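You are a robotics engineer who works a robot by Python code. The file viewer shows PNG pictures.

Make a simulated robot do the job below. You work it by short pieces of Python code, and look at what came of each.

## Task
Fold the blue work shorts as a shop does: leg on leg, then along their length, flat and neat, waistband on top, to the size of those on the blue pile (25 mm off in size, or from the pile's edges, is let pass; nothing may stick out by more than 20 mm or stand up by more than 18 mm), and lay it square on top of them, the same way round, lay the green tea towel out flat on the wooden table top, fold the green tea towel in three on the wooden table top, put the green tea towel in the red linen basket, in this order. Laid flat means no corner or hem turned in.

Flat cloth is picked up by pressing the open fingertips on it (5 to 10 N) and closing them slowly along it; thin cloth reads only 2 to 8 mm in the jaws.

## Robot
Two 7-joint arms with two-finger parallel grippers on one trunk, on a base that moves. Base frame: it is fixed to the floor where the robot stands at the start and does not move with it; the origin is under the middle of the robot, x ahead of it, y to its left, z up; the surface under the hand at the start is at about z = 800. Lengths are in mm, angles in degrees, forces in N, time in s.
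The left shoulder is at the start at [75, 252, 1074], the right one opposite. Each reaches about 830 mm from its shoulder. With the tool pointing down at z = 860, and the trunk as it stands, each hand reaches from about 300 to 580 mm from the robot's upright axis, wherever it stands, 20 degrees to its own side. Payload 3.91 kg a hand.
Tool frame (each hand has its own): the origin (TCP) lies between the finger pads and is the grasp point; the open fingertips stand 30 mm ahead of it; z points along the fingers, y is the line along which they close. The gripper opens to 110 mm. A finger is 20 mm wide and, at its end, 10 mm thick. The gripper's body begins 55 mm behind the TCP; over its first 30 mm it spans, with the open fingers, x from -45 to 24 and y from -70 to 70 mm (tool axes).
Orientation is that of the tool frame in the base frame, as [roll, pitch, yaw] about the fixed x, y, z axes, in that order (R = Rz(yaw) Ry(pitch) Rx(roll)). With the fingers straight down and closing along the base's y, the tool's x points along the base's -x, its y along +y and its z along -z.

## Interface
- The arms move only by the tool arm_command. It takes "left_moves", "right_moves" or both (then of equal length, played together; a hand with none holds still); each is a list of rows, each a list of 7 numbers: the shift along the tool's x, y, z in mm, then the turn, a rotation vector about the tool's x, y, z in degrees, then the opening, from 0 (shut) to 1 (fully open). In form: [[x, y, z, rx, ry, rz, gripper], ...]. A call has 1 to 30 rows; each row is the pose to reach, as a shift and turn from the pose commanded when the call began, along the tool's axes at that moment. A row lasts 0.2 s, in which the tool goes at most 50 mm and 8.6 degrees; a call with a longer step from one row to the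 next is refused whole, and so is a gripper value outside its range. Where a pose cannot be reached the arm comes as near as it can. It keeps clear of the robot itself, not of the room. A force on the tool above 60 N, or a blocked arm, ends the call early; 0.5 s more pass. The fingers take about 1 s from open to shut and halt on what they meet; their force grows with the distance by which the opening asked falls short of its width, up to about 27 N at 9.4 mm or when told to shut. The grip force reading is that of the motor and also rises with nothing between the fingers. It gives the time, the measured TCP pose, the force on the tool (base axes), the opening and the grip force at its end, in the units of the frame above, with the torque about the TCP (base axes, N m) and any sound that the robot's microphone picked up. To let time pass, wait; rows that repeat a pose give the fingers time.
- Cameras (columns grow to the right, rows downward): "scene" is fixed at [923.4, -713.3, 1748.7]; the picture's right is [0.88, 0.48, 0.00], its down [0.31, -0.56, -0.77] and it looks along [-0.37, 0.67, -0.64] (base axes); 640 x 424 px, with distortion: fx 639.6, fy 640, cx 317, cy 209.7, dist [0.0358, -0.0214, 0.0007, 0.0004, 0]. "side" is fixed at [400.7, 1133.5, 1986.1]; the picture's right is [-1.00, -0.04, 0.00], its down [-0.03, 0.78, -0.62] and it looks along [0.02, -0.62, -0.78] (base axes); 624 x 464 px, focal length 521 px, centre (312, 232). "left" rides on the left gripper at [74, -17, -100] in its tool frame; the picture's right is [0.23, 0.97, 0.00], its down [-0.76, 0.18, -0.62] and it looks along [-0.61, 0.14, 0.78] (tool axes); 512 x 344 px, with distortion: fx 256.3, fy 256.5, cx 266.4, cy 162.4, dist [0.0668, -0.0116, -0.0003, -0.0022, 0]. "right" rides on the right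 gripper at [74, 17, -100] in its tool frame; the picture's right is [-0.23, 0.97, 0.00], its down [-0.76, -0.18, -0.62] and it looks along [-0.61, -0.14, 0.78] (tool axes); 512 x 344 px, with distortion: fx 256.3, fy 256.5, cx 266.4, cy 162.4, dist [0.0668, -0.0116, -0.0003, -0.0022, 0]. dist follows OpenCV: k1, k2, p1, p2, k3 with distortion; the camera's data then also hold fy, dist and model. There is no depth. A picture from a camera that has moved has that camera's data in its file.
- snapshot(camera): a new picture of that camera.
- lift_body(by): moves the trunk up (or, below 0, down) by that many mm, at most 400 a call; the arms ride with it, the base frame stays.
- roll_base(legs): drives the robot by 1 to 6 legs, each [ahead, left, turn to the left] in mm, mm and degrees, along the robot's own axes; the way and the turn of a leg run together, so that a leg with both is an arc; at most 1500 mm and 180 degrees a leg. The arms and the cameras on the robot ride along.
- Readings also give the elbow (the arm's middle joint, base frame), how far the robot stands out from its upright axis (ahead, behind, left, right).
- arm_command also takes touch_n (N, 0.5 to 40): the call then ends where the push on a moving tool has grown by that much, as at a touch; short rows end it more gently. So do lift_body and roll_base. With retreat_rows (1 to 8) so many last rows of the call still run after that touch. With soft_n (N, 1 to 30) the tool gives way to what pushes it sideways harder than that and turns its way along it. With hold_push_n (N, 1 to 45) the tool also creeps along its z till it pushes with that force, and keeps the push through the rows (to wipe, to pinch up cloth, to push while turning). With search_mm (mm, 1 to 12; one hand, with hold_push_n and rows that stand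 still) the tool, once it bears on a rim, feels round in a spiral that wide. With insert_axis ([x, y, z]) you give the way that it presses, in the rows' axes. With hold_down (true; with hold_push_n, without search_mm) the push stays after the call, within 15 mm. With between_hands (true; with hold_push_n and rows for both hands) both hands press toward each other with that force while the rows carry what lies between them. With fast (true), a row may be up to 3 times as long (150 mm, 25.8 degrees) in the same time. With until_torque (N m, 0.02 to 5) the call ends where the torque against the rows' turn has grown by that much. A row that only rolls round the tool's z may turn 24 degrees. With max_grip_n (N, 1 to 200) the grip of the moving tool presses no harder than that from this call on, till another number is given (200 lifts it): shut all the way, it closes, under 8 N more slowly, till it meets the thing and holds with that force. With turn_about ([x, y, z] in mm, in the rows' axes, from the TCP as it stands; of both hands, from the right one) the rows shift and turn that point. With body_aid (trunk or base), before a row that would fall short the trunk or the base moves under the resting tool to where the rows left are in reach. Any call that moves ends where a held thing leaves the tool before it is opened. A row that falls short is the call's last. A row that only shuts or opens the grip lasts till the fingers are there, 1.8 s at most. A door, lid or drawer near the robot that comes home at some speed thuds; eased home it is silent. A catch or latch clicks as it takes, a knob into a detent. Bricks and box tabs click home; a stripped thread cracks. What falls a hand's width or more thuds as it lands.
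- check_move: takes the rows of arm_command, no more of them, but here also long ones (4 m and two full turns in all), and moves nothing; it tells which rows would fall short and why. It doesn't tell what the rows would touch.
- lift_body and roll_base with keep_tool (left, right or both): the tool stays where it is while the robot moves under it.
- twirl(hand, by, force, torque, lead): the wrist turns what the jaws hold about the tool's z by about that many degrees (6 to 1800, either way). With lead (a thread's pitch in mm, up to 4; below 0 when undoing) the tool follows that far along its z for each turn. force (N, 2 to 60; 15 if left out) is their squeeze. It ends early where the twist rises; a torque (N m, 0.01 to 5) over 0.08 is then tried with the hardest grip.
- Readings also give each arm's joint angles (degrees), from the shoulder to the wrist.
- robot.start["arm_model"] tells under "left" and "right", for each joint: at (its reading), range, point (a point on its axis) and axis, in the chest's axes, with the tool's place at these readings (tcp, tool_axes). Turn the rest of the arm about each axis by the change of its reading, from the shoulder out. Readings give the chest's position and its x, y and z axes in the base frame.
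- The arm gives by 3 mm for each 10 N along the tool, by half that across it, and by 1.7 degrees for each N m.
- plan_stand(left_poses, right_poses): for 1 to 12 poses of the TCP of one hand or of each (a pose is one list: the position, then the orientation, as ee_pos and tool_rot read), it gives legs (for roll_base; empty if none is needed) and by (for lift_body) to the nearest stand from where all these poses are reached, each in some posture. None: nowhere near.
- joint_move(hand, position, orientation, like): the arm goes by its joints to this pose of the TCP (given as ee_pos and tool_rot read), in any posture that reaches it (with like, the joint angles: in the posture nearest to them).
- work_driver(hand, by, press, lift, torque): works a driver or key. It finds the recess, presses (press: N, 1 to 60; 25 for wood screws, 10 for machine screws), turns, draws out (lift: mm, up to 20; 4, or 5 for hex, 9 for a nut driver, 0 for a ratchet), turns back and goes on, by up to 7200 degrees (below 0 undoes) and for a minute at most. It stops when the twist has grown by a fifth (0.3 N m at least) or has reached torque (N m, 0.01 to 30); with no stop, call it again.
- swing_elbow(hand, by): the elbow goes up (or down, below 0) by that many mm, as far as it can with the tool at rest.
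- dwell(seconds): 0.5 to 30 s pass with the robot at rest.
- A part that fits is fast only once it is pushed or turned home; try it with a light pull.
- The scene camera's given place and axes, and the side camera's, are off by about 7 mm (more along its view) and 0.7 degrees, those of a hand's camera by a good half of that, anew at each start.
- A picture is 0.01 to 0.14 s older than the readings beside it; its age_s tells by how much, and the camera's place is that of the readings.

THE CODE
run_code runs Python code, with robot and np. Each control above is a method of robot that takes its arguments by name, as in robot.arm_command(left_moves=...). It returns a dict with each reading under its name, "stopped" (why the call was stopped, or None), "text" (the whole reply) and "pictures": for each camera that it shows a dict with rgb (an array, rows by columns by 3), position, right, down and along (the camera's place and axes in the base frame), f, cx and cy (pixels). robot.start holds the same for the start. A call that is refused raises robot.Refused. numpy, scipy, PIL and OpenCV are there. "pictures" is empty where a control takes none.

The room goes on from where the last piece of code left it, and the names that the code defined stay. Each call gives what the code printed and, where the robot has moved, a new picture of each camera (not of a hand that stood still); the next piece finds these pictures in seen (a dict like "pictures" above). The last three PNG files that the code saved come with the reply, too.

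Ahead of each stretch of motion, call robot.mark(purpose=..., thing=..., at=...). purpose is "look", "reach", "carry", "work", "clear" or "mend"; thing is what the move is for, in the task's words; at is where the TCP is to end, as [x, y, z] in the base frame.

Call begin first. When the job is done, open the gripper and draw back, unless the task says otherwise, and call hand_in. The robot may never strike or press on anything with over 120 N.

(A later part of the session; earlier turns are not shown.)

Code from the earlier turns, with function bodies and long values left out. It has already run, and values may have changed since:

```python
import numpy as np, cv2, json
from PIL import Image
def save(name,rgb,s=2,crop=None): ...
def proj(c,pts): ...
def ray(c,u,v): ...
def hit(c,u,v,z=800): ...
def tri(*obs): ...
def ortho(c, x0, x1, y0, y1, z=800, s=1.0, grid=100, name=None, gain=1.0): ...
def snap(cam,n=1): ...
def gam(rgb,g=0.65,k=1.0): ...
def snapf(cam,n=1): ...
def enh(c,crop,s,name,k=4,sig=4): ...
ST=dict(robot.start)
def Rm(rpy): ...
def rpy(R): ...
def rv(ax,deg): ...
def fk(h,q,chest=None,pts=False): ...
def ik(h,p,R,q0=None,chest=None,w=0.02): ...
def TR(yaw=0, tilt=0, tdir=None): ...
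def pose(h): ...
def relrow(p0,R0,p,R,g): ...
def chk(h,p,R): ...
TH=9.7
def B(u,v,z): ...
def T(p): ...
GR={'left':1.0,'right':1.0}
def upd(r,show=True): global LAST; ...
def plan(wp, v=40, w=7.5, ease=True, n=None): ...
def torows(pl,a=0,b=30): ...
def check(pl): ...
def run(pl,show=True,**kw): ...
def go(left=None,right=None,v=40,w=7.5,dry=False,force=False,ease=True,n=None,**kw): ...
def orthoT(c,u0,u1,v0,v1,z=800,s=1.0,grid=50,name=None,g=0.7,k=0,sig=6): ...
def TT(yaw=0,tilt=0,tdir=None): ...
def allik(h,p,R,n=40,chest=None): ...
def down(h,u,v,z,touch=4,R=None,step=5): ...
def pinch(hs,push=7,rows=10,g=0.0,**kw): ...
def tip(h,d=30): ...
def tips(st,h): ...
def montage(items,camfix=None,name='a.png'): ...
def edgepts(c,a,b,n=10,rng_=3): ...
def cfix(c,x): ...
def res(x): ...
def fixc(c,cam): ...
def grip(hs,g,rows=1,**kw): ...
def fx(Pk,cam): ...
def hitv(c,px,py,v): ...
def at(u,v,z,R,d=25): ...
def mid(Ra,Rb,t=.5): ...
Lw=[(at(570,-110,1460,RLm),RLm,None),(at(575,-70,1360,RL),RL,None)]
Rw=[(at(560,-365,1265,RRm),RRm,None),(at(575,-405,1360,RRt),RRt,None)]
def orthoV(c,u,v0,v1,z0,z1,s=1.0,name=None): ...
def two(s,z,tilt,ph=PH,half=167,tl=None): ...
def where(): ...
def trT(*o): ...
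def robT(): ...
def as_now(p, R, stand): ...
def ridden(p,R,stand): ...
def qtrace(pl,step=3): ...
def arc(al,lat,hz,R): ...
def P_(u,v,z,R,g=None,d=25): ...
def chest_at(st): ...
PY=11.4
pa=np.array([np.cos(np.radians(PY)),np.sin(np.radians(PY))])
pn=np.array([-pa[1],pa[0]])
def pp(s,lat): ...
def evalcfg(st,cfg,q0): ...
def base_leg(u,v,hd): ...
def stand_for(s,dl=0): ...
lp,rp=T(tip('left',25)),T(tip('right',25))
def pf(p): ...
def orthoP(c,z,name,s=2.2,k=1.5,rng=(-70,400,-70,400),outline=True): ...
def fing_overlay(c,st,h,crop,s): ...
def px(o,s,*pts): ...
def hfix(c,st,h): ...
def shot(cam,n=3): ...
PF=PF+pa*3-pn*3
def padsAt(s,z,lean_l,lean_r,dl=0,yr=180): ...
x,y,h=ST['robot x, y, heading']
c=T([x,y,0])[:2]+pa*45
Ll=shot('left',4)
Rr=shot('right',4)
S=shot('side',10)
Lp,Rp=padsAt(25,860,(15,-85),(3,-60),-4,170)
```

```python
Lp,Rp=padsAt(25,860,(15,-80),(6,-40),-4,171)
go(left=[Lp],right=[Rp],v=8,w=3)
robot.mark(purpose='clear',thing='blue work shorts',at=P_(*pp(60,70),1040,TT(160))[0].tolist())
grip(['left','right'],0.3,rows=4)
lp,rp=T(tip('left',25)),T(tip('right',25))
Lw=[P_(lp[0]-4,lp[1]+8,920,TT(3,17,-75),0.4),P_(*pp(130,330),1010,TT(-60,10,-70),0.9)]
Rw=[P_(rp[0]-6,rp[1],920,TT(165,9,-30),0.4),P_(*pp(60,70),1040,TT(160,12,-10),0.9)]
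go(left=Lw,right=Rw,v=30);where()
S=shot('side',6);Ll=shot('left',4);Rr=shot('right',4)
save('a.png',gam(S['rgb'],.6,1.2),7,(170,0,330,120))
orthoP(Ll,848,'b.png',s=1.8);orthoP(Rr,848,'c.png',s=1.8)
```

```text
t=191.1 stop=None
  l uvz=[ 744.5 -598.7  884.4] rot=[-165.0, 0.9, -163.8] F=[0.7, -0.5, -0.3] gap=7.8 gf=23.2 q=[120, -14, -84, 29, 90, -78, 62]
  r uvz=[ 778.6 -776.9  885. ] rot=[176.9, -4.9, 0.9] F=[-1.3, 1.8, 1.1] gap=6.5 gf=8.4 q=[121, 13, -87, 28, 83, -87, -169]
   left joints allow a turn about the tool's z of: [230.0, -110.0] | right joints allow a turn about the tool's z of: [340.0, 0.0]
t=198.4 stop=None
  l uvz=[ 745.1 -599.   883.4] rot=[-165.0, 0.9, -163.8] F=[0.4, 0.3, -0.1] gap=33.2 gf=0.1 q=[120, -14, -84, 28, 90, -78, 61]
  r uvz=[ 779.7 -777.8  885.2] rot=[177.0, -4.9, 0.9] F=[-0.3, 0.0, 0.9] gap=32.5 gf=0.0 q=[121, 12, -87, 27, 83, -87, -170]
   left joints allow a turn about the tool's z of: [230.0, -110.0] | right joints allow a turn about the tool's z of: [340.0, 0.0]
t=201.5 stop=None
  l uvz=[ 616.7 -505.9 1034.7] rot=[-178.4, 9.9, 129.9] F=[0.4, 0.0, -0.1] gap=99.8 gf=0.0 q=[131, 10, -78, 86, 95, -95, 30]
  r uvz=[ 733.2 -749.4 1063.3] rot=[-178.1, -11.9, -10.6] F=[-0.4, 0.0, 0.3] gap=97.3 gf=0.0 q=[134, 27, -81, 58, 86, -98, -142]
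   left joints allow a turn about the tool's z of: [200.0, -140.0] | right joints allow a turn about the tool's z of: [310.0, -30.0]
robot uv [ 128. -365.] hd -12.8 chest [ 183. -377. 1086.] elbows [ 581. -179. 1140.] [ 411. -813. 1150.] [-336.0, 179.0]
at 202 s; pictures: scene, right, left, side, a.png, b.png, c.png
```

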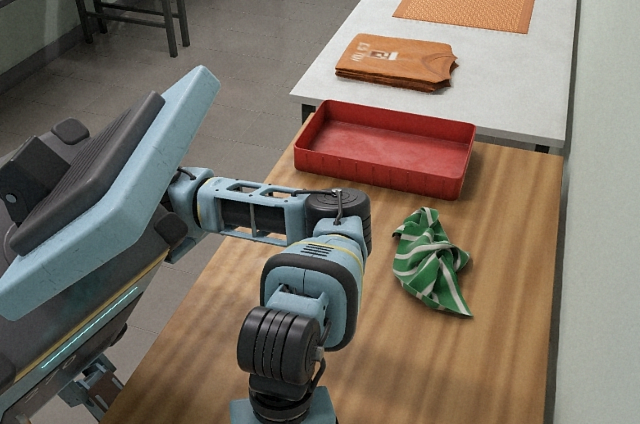

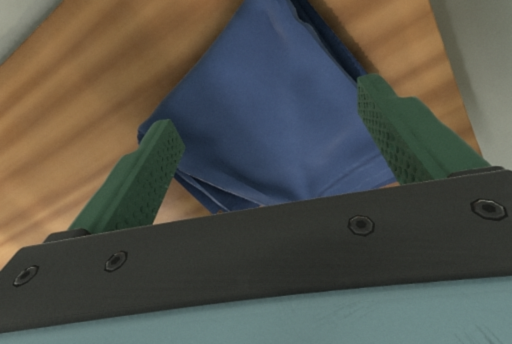

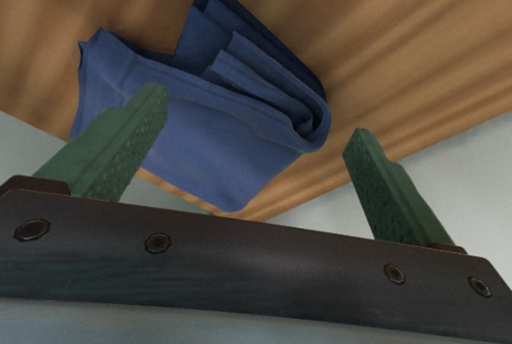

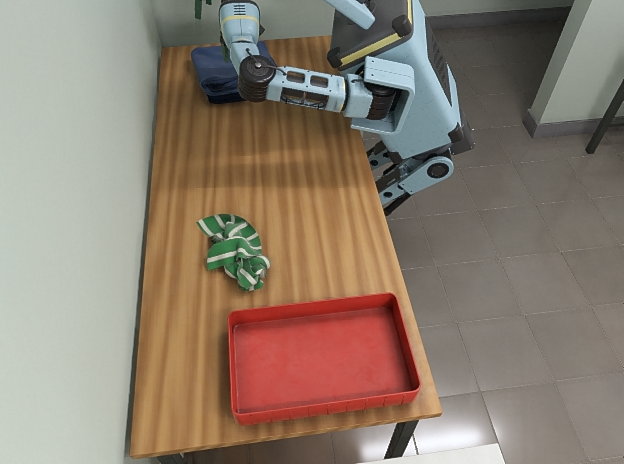

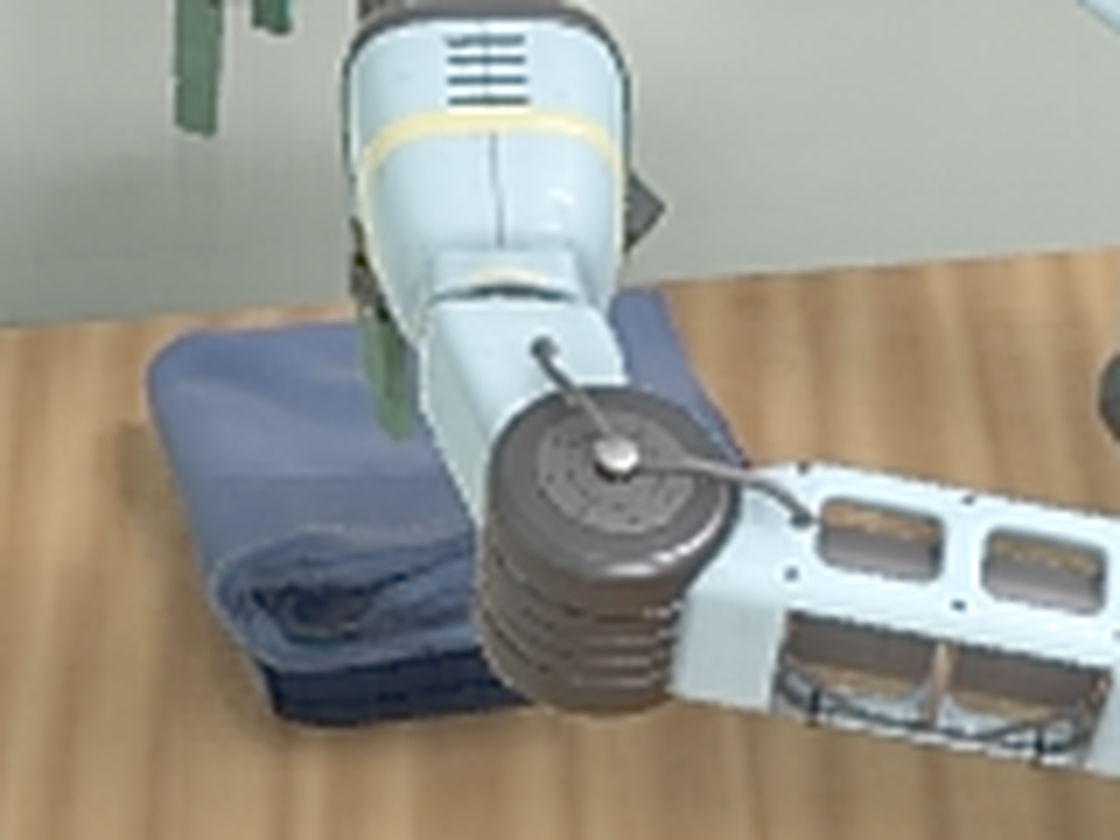

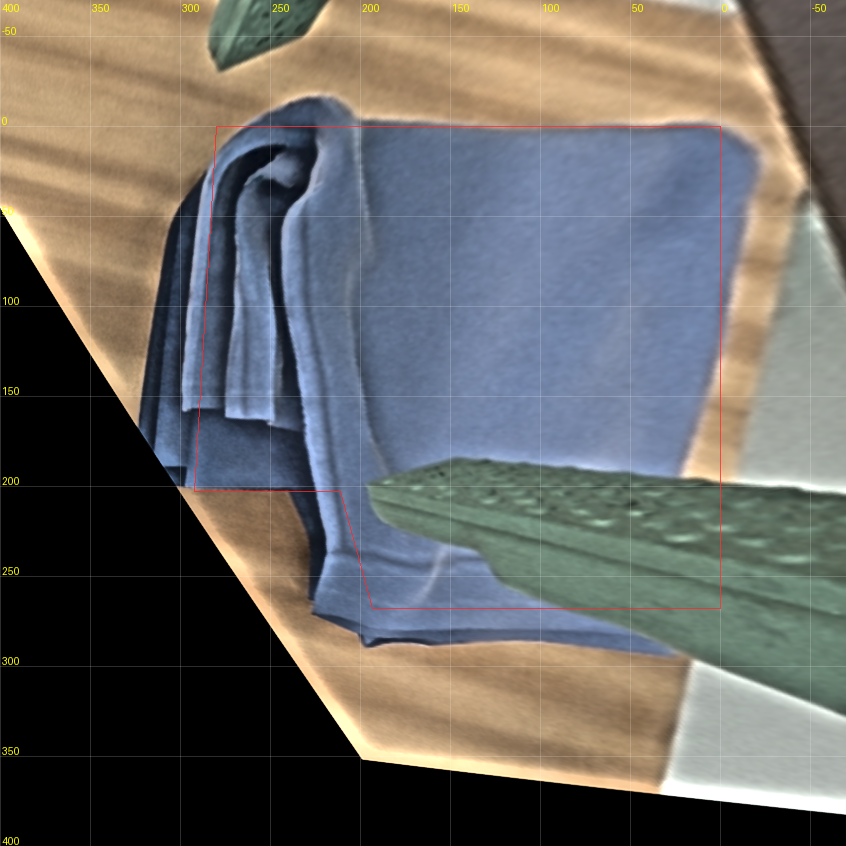

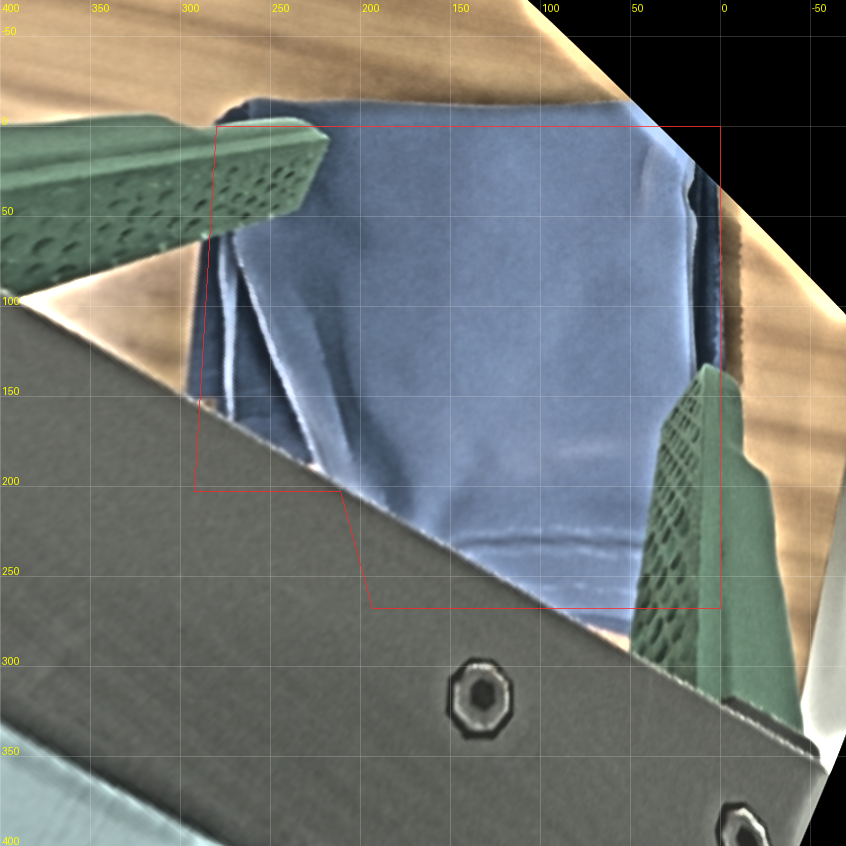

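```python
Ll=shot('left',10);Rr=shot('right',10);S=shot('side',10)
CHK1={'left':Ll,'right':Rr,'side':S,'ST':dict(ST)}
enh(Ll,(60,0,350,220),4.5,'a.png',k=2,sig=4)
enh(Rr,(120,0,420,220),4.5,'b.png',k=2,sig=4)
enh(S,(180,35,285,115),11,'c.png',k=1.5,sig=3)
print(pf(Ll['position']),pf(Rr['position']))
```

```text
[ 170.  414. 1117.] [  38.   30. 1171.]
at 202 s; pictures: a.png, b.png, c.png
```

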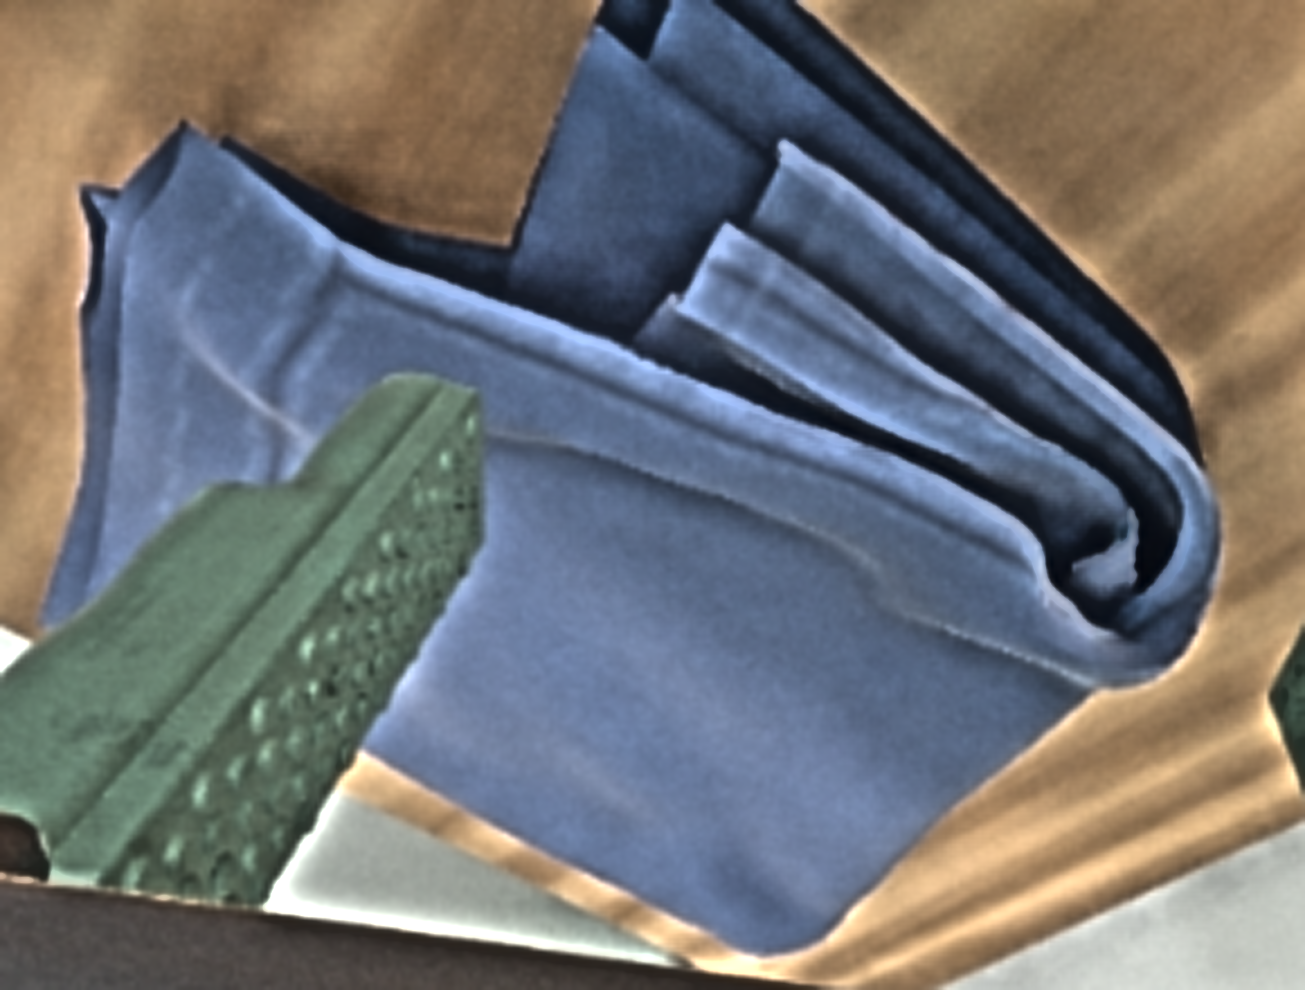

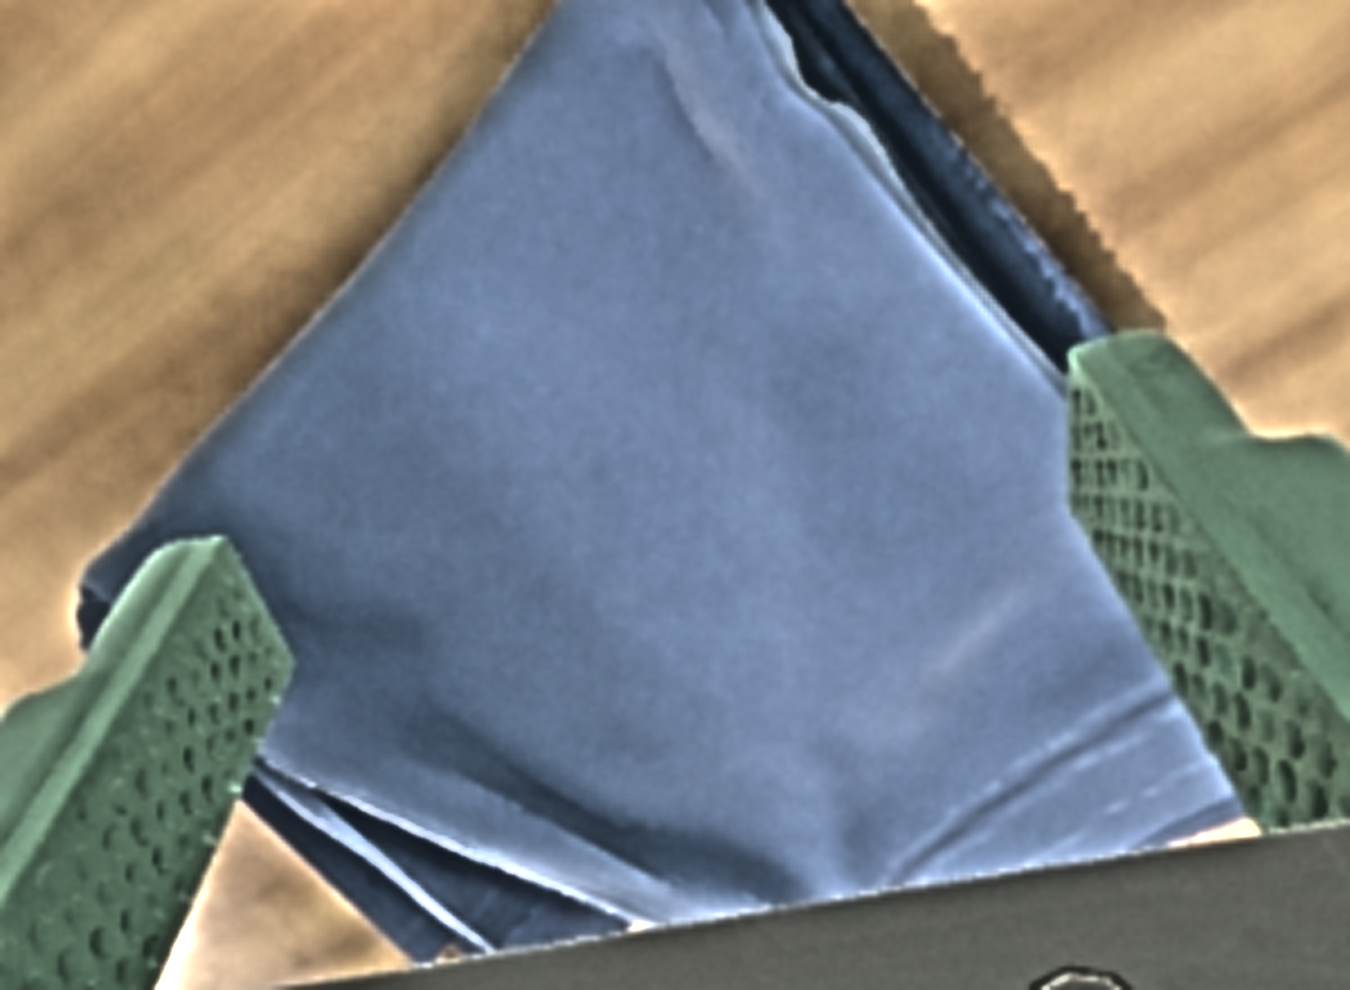

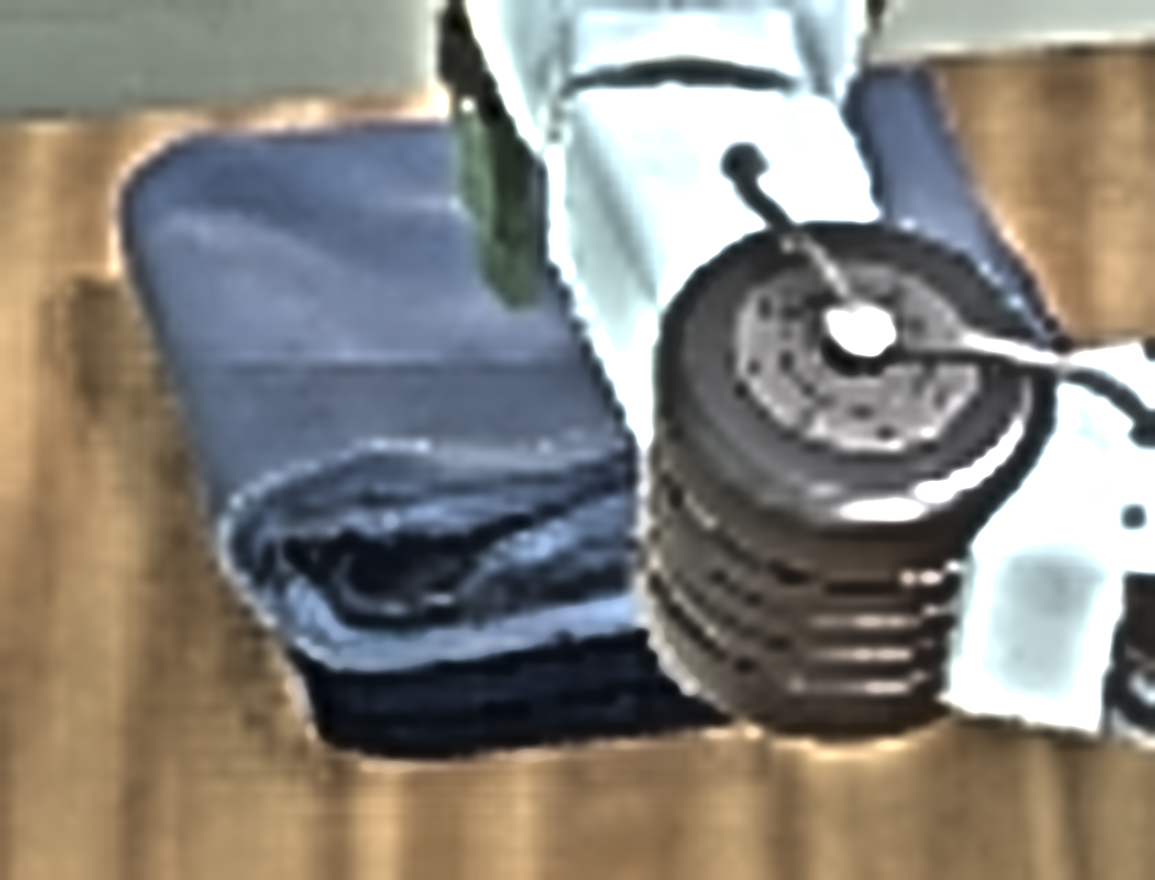

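```python
Rr_=TT(186,8,6)
robot.mark(purpose='mend',thing='blue work shorts',at=P_(*pp(100,145),845,Rr_,None,30)[0].tolist())
go(right=[P_(*pp(62,140),900,Rr_,1.0,30)],v=30)
q=T(P_(*pp(62,140),825,Rr_,None,30)[0]);down('right',*q,touch=5,step=5);print(pf(tip('right')))
def slide(h,d,n=4,push=6,hold=0):
    p0,R0=pose(h);dd=R0.T@np.asarray(d,float);fr=np.r_[np.zeros(hold),(1-np.cos(np.pi*np.arange(1,n+1)/n))/2]
    kw={'hold_push_n':push} if push else {}
    return upd(robot.arm_command(**{h+'_moves':[list(map(float,np.r_[dd*t,0,0,0,GR[h]])) for t in fr]},**kw))
L_a=shot('left',4)
slide('right',B(*(-pa*15),0),n=4,push=6);print(pf(tip('right')))
L_b=shot('left',4)
orthoP(L_a,836,'a.png',s=1.8);orthoP(L_b,836,'b.png',s=1.8)
```

```text
t=203.3 stop=None
  l uvz=[ 616.9 -506.2 1034.6] rot=[-178.4, 9.8, 130.0] F=[0.0, 0.2, 0.0] gap=99.8 gf=0.0 q=[133, 10, -79, 86, 97, -95, 30]
  r uvz=[ 718.7 -683.9  930. ] rot=[179.8, -8.1, 15.6] F=[-0.4, -0.2, 0.3] gap=109.4 gf=0.0 q=[123, 28, -85, 72, 86, -89, -154]
   right joints allow a turn about the tool's z of: [330.0, -10.0]
t=206.7 stop=stopped in row 15 (right hand): the force on the tool changed by as much as was asked; the commanded pose now lies on the row's line, as far along as the tool got
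  l uvz=[ 616.6 -506.  1034.7] rot=[-178.4, 9.8, 130.0] F=[0.0, 0.3, -0.3] gap=99.8 gf=0.0 q=[133, 10, -79, 86, 97, -95, 30]
  r uvz=[ 718.9 -683.9  873.3] rot=[179.9, -8.2, 15.4] F=[-0.1, 0.2, 3.7] gap=109.4 gf=0.0 q=[118, 28, -85, 72, 82, -84, -154]
   right joints allow a turn about the tool's z of: [330.0, -10.0] | stopped in row 15 (right hand): the force on the tool changed by as much as was asked; the commanded pose now lies on the row's line, as far along as the tool got
[ 62. 140. 844.]
t=207.8 stop=None
  l uvz=[ 616.8 -505.9 1034.6] rot=[-178.3, 9.8, 130.0] F=[0.0, 0.3, -0.4] gap=99.8 gf=0.1 q=[133, 10, -79, 86, 97, -95, 30]
  r uvz=[ 706.5 -685.9  872.1] rot=[179.9, -8.6, 15.5] F=[2.2, 1.5, 5.2] gap=109.4 gf=0.0 q=[117, 31, -85, 77, 82, -84, -152]
   right joints allow a turn about the tool's z of: [330.0, -20.0]
[ 74. 140. 842.]
at 208 s; pictures: scene, right, side, a.png, b.png
```

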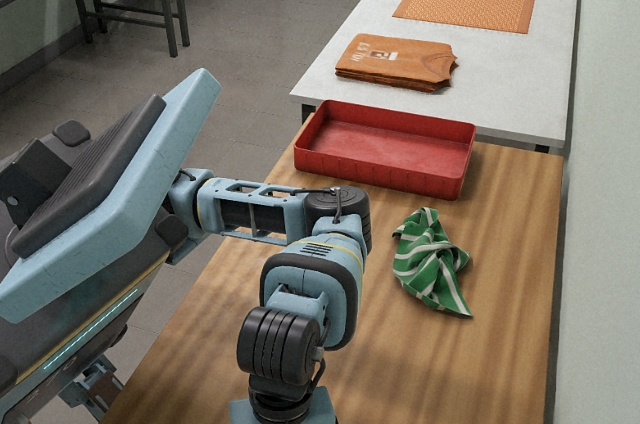

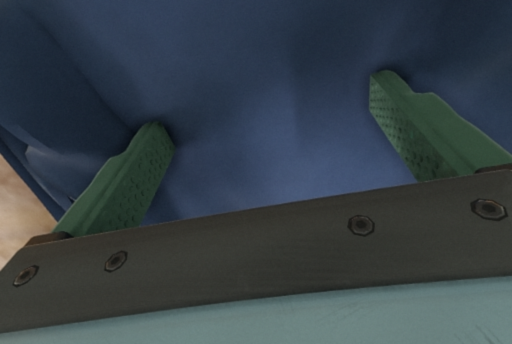

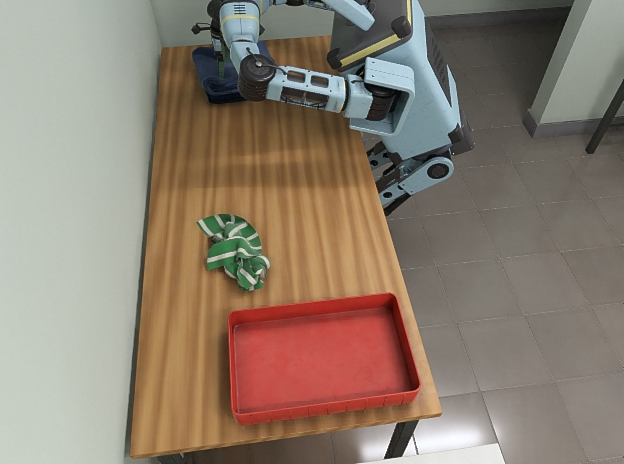

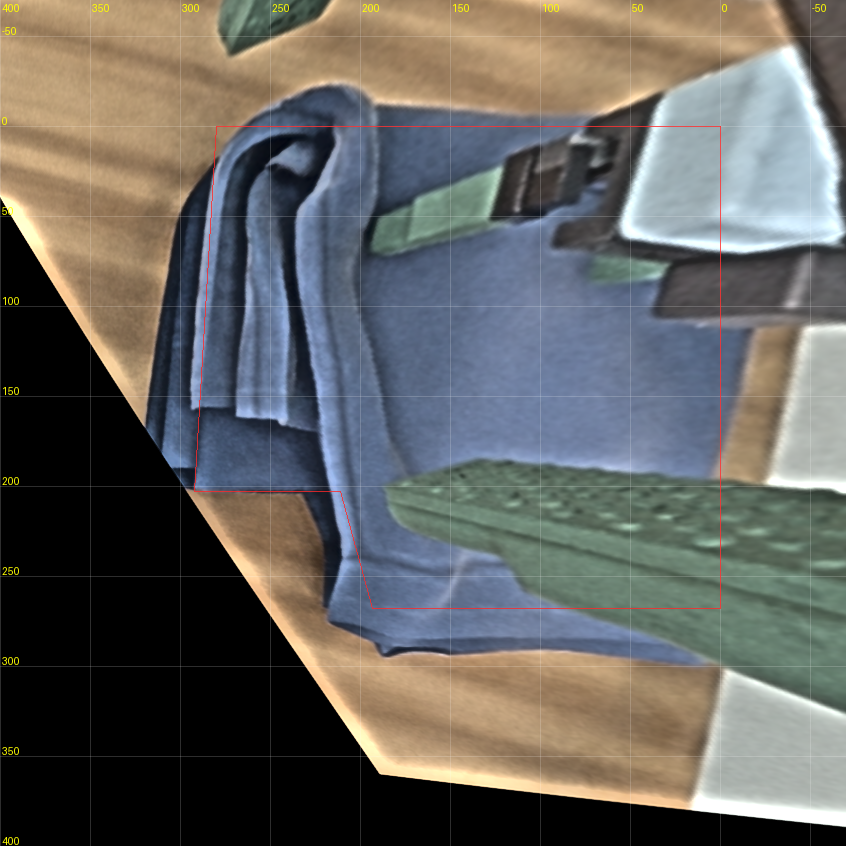

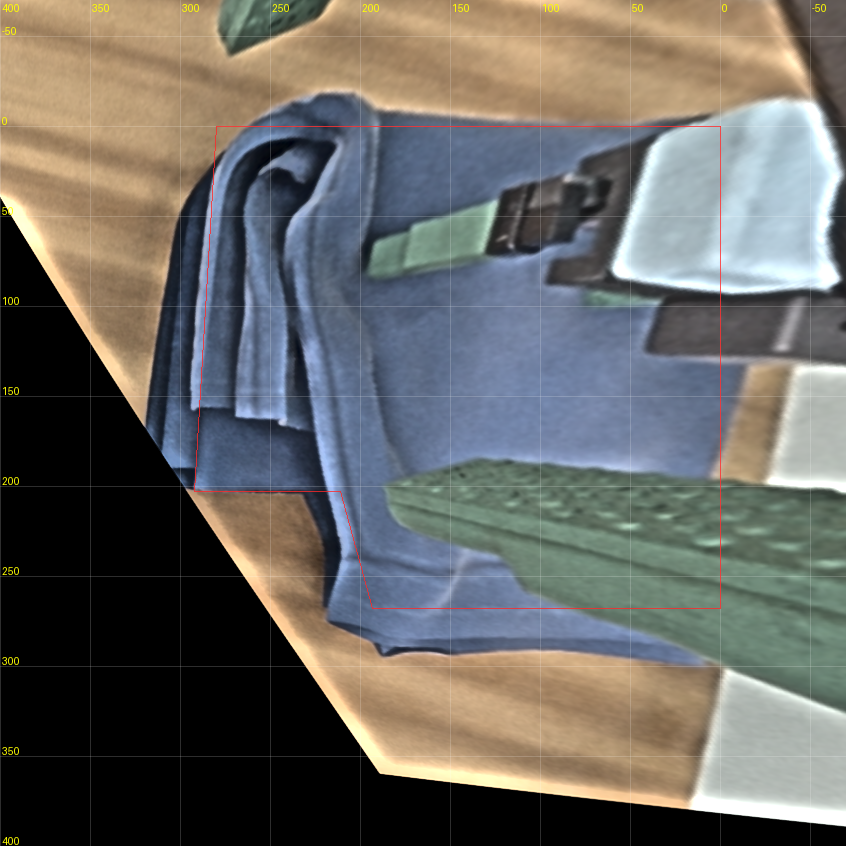

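```python
slide('right',B(*(pa*12),0),n=3,push=6)
go(right=[P_(*pp(62,138),900,Rr_,None,30),P_(*pp(60,70),1040,TT(160,12,-10),0.9)],v=35)
Ll=shot('left',8);Rr=shot('right',8);S=shot('side',8)
CHK2={'left':Ll,'right':Rr,'side':S,'ST':dict(ST)}
enh(Ll,(60,0,350,220),4.5,'a.png',k=2,sig=4)
d=np.abs(Ll['rgbf']-CHK1['left']['rgbf']).mean(2)[0:220,60:350];Image.fromarray(np.clip(d*12,0,255).astype(np.uint8)).resize((870,660)).save('b.png')
```

```text
t=208.8 stop=None
  l uvz=[ 616.3 -506.1 1034.8] rot=[-178.4, 9.8, 130.0] F=[0.1, 0.4, -0.3] gap=99.8 gf=0.1 q=[133, 10, -79, 86, 97, -95, 30]
  r uvz=[ 715.5 -684.6  872.3] rot=[-180.0, -8.1, 15.6] F=[-3.0, -0.5, 5.1] gap=109.4 gf=0.1 q=[117, 29, -85, 74, 82, -84, -154]
   right joints allow a turn about the tool's z of: [330.0, -10.0]
t=210.8 stop=None
  l uvz=[ 616.7 -506.1 1034.6] rot=[-178.4, 9.8, 130.0] F=[0.4, 0.1, -0.2] gap=99.8 gf=0.0 q=[133, 10, -78, 86, 97, -95, 30]
  r uvz=[ 734.5 -750.7 1061.4] rot=[-178.0, -11.9, -10.4] F=[-0.3, 0.2, 0.4] gap=99.5 gf=0.0 q=[135, 26, -80, 57, 85, -99, -142]
   right joints allow a turn about the tool's z of: [310.0, -30.0]
at 211 s; pictures: scene, right, side, a.png, b.png
```

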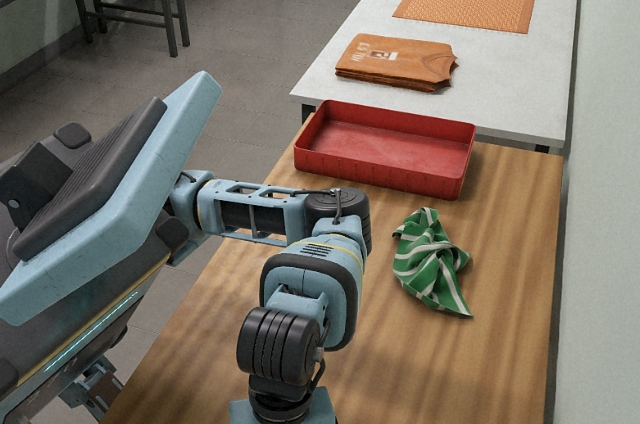

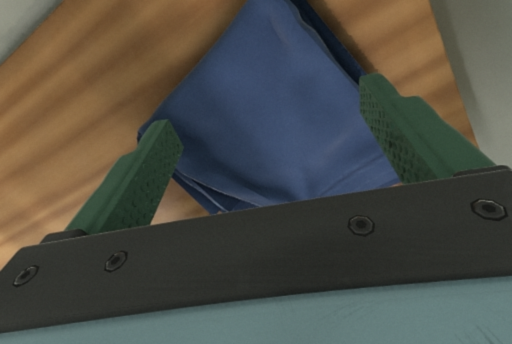

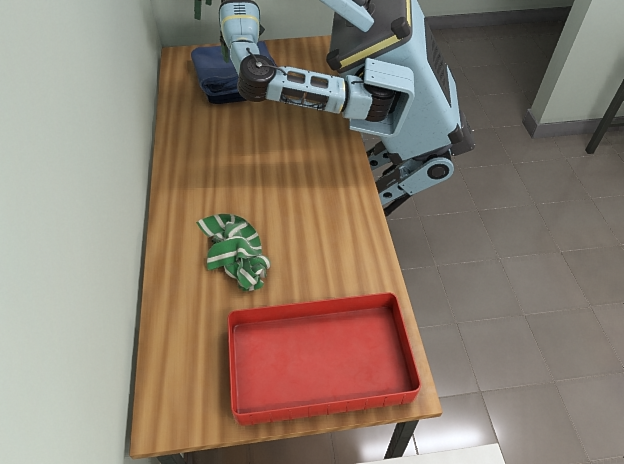

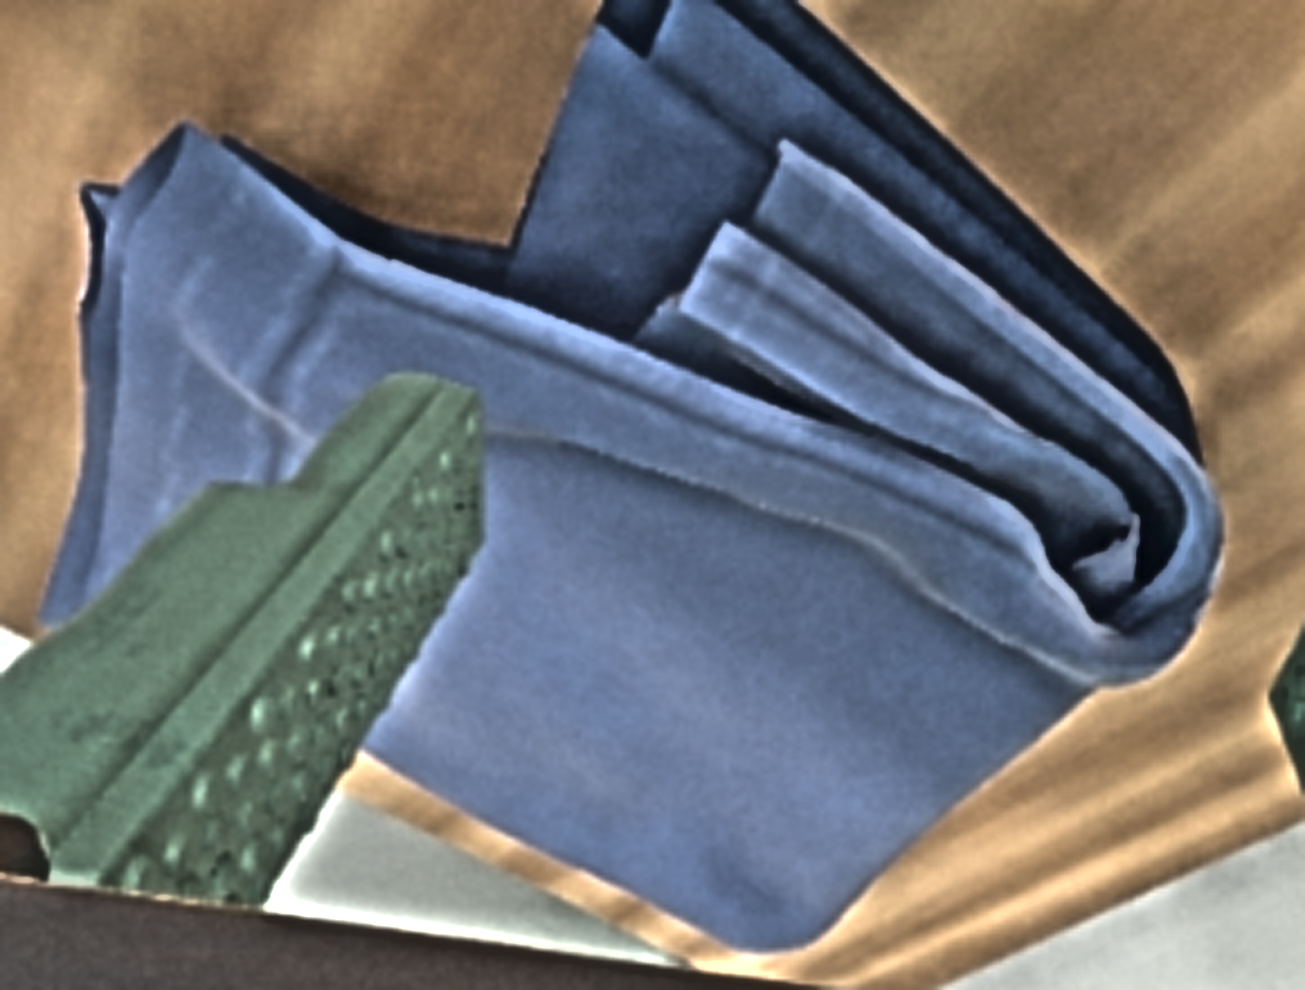

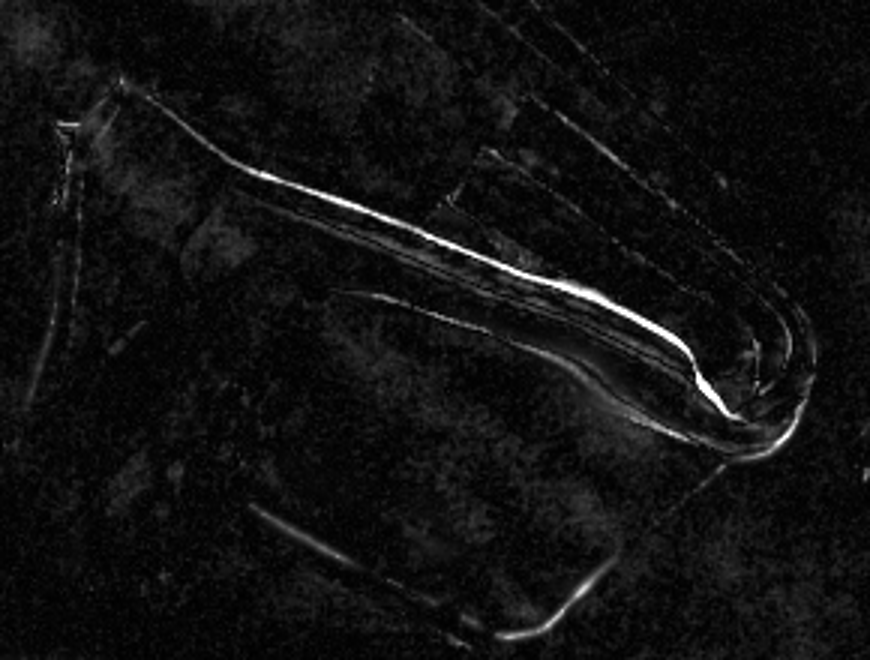

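```python
Rr_=TT(90+PY,9,PY)
robot.mark(purpose='mend',thing='blue work shorts',at=P_(*pp(266,112),835,Rr_,None,30)[0].tolist())
go(right=[P_(*pp(255,108),900,Rr_,0.52,30)],v=35);where()
Rr=shot('right',6);Ll=shot('left',6)
enh(Rr,(60,0,460,230),3,'a.png',k=2,sig=5)
orthoP(Rr,840,'b.png',s=3,rng=(130,360,-40,260))
print(pf(Rr['position']))
```

```text
t=213.3 stop=None
  l uvz=[ 617.  -506.1 1034.6] rot=[-178.3, 9.8, 130.0] F=[0.2, 0.1, -0.6] gap=99.8 gf=0.0 q=[133, 10, -79, 86, 97, -95, 30]
  r uvz=[ 535.5 -753.   929.5] rot=[-171.1, -0.1, -68.8] F=[-0.1, -0.4, 0.5] gap=58.6 gf=0.0 q=[119, 62, -79, 116, 88, -91, -60]
   right joints allow a turn about the tool's z of: [230.0, -110.0]
robot uv [ 128. -365.] hd -12.8 chest [ 184. -376. 1084.] elbows [ 580. -178. 1143.] [ 260. -939. 1071.] [-336.0, 178.0]
[ 292.   42. 1023.]
at 213 s; pictures: scene, right, side, a.png, b.png
```

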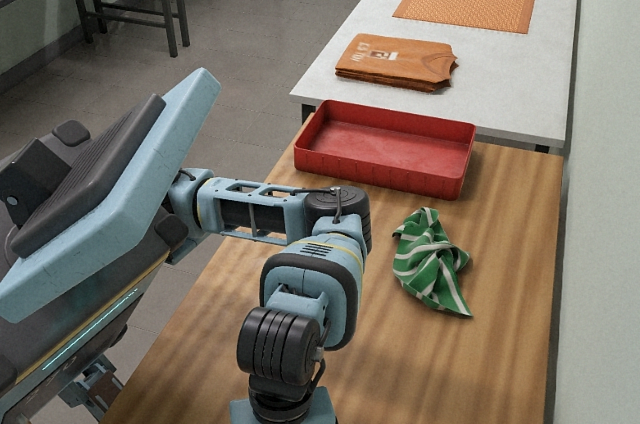

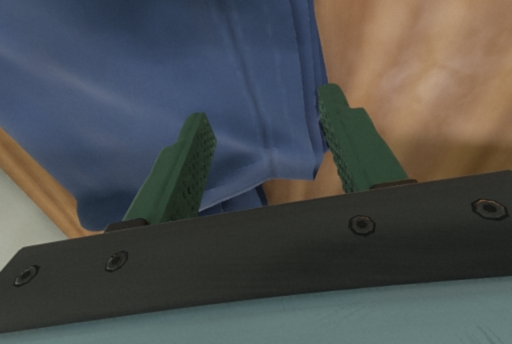

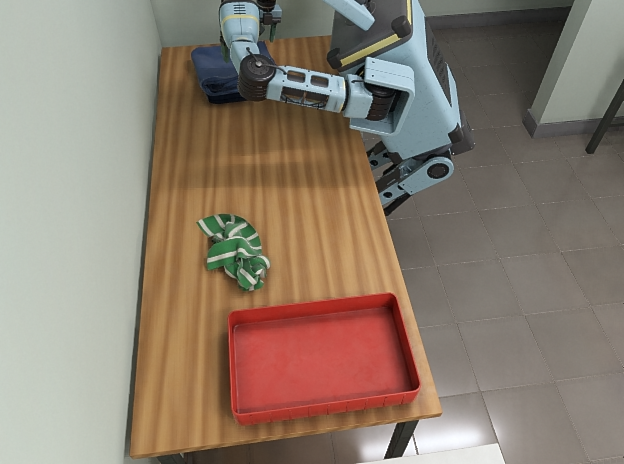

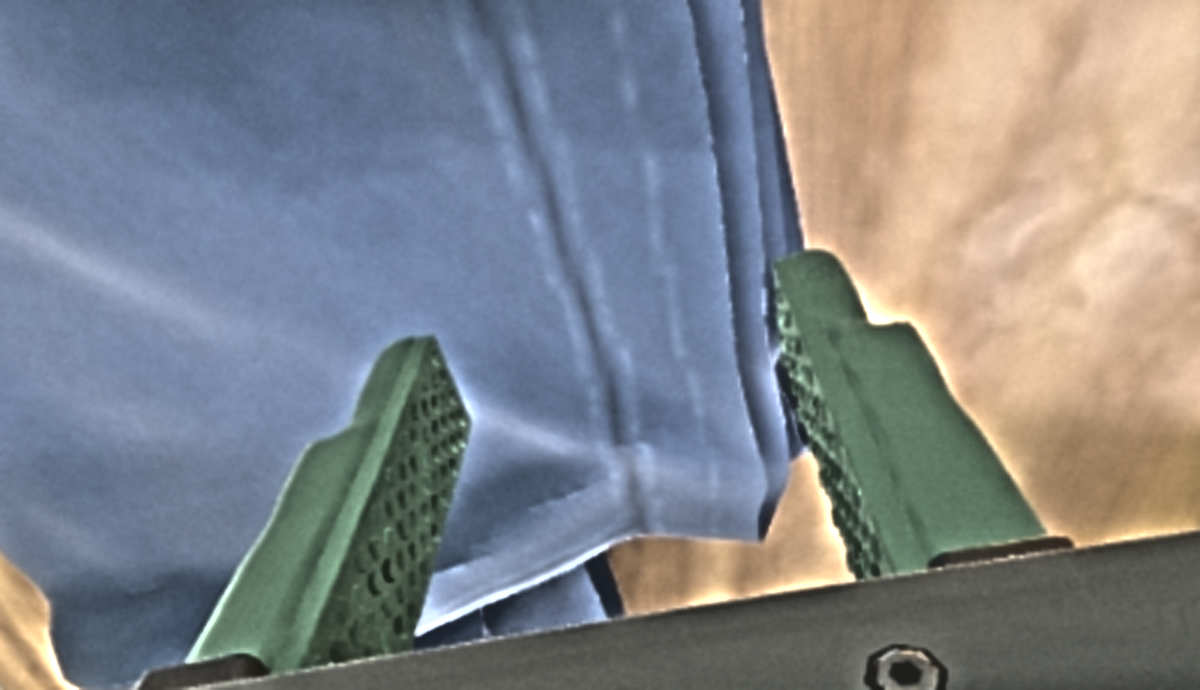

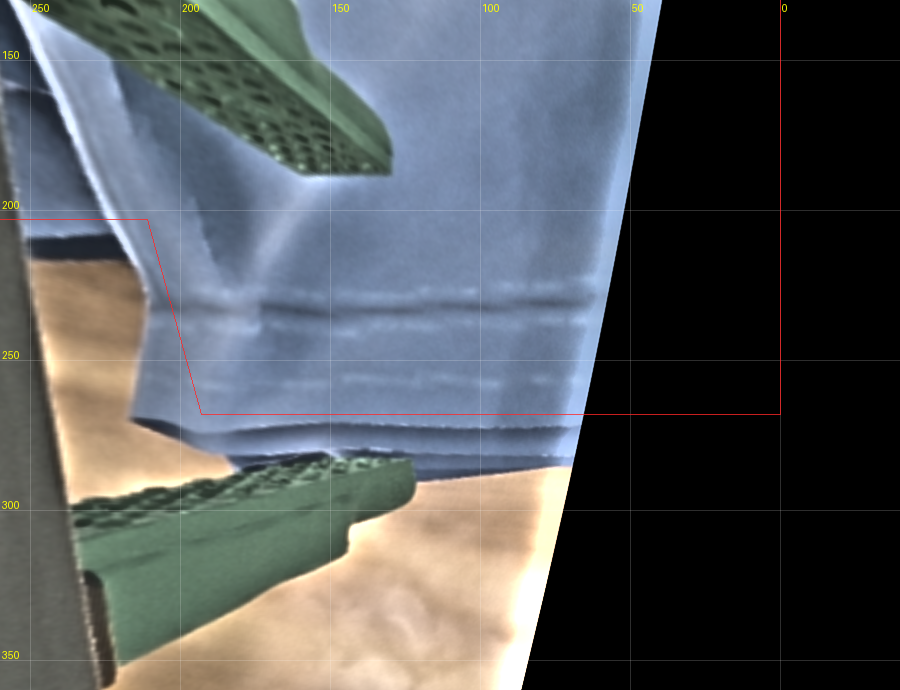

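```python
where()
import inspect
print(GR)
```

```text
robot uv [ 128. -365.] hd -12.8 chest [ 184. -376. 1084.] elbows [ 580. -178. 1143.] [ 260. -939. 1071.] [-336.0, 178.0]
{'left': 0.9, 'right': 0.52}
at 213 s; pictures: none, as the robot has not moved
```

```python
cl=shot('left',4);cr=shot('right',4);cs=shot('side',4)
enh(cl,(0,0,512,344),2.2,'a.png',k=2,sig=5)
enh(cr,(0,0,512,344),2.2,'b.png',k=2,sig=5)
orthoP(cl,850,'c.png')
print(pf(tip('right')),pf(tip('left')))
```

```text
[255. 109. 900.] [ 130.  330. 1005.]
at 213 s; pictures: a.png, b.png, c.png
```

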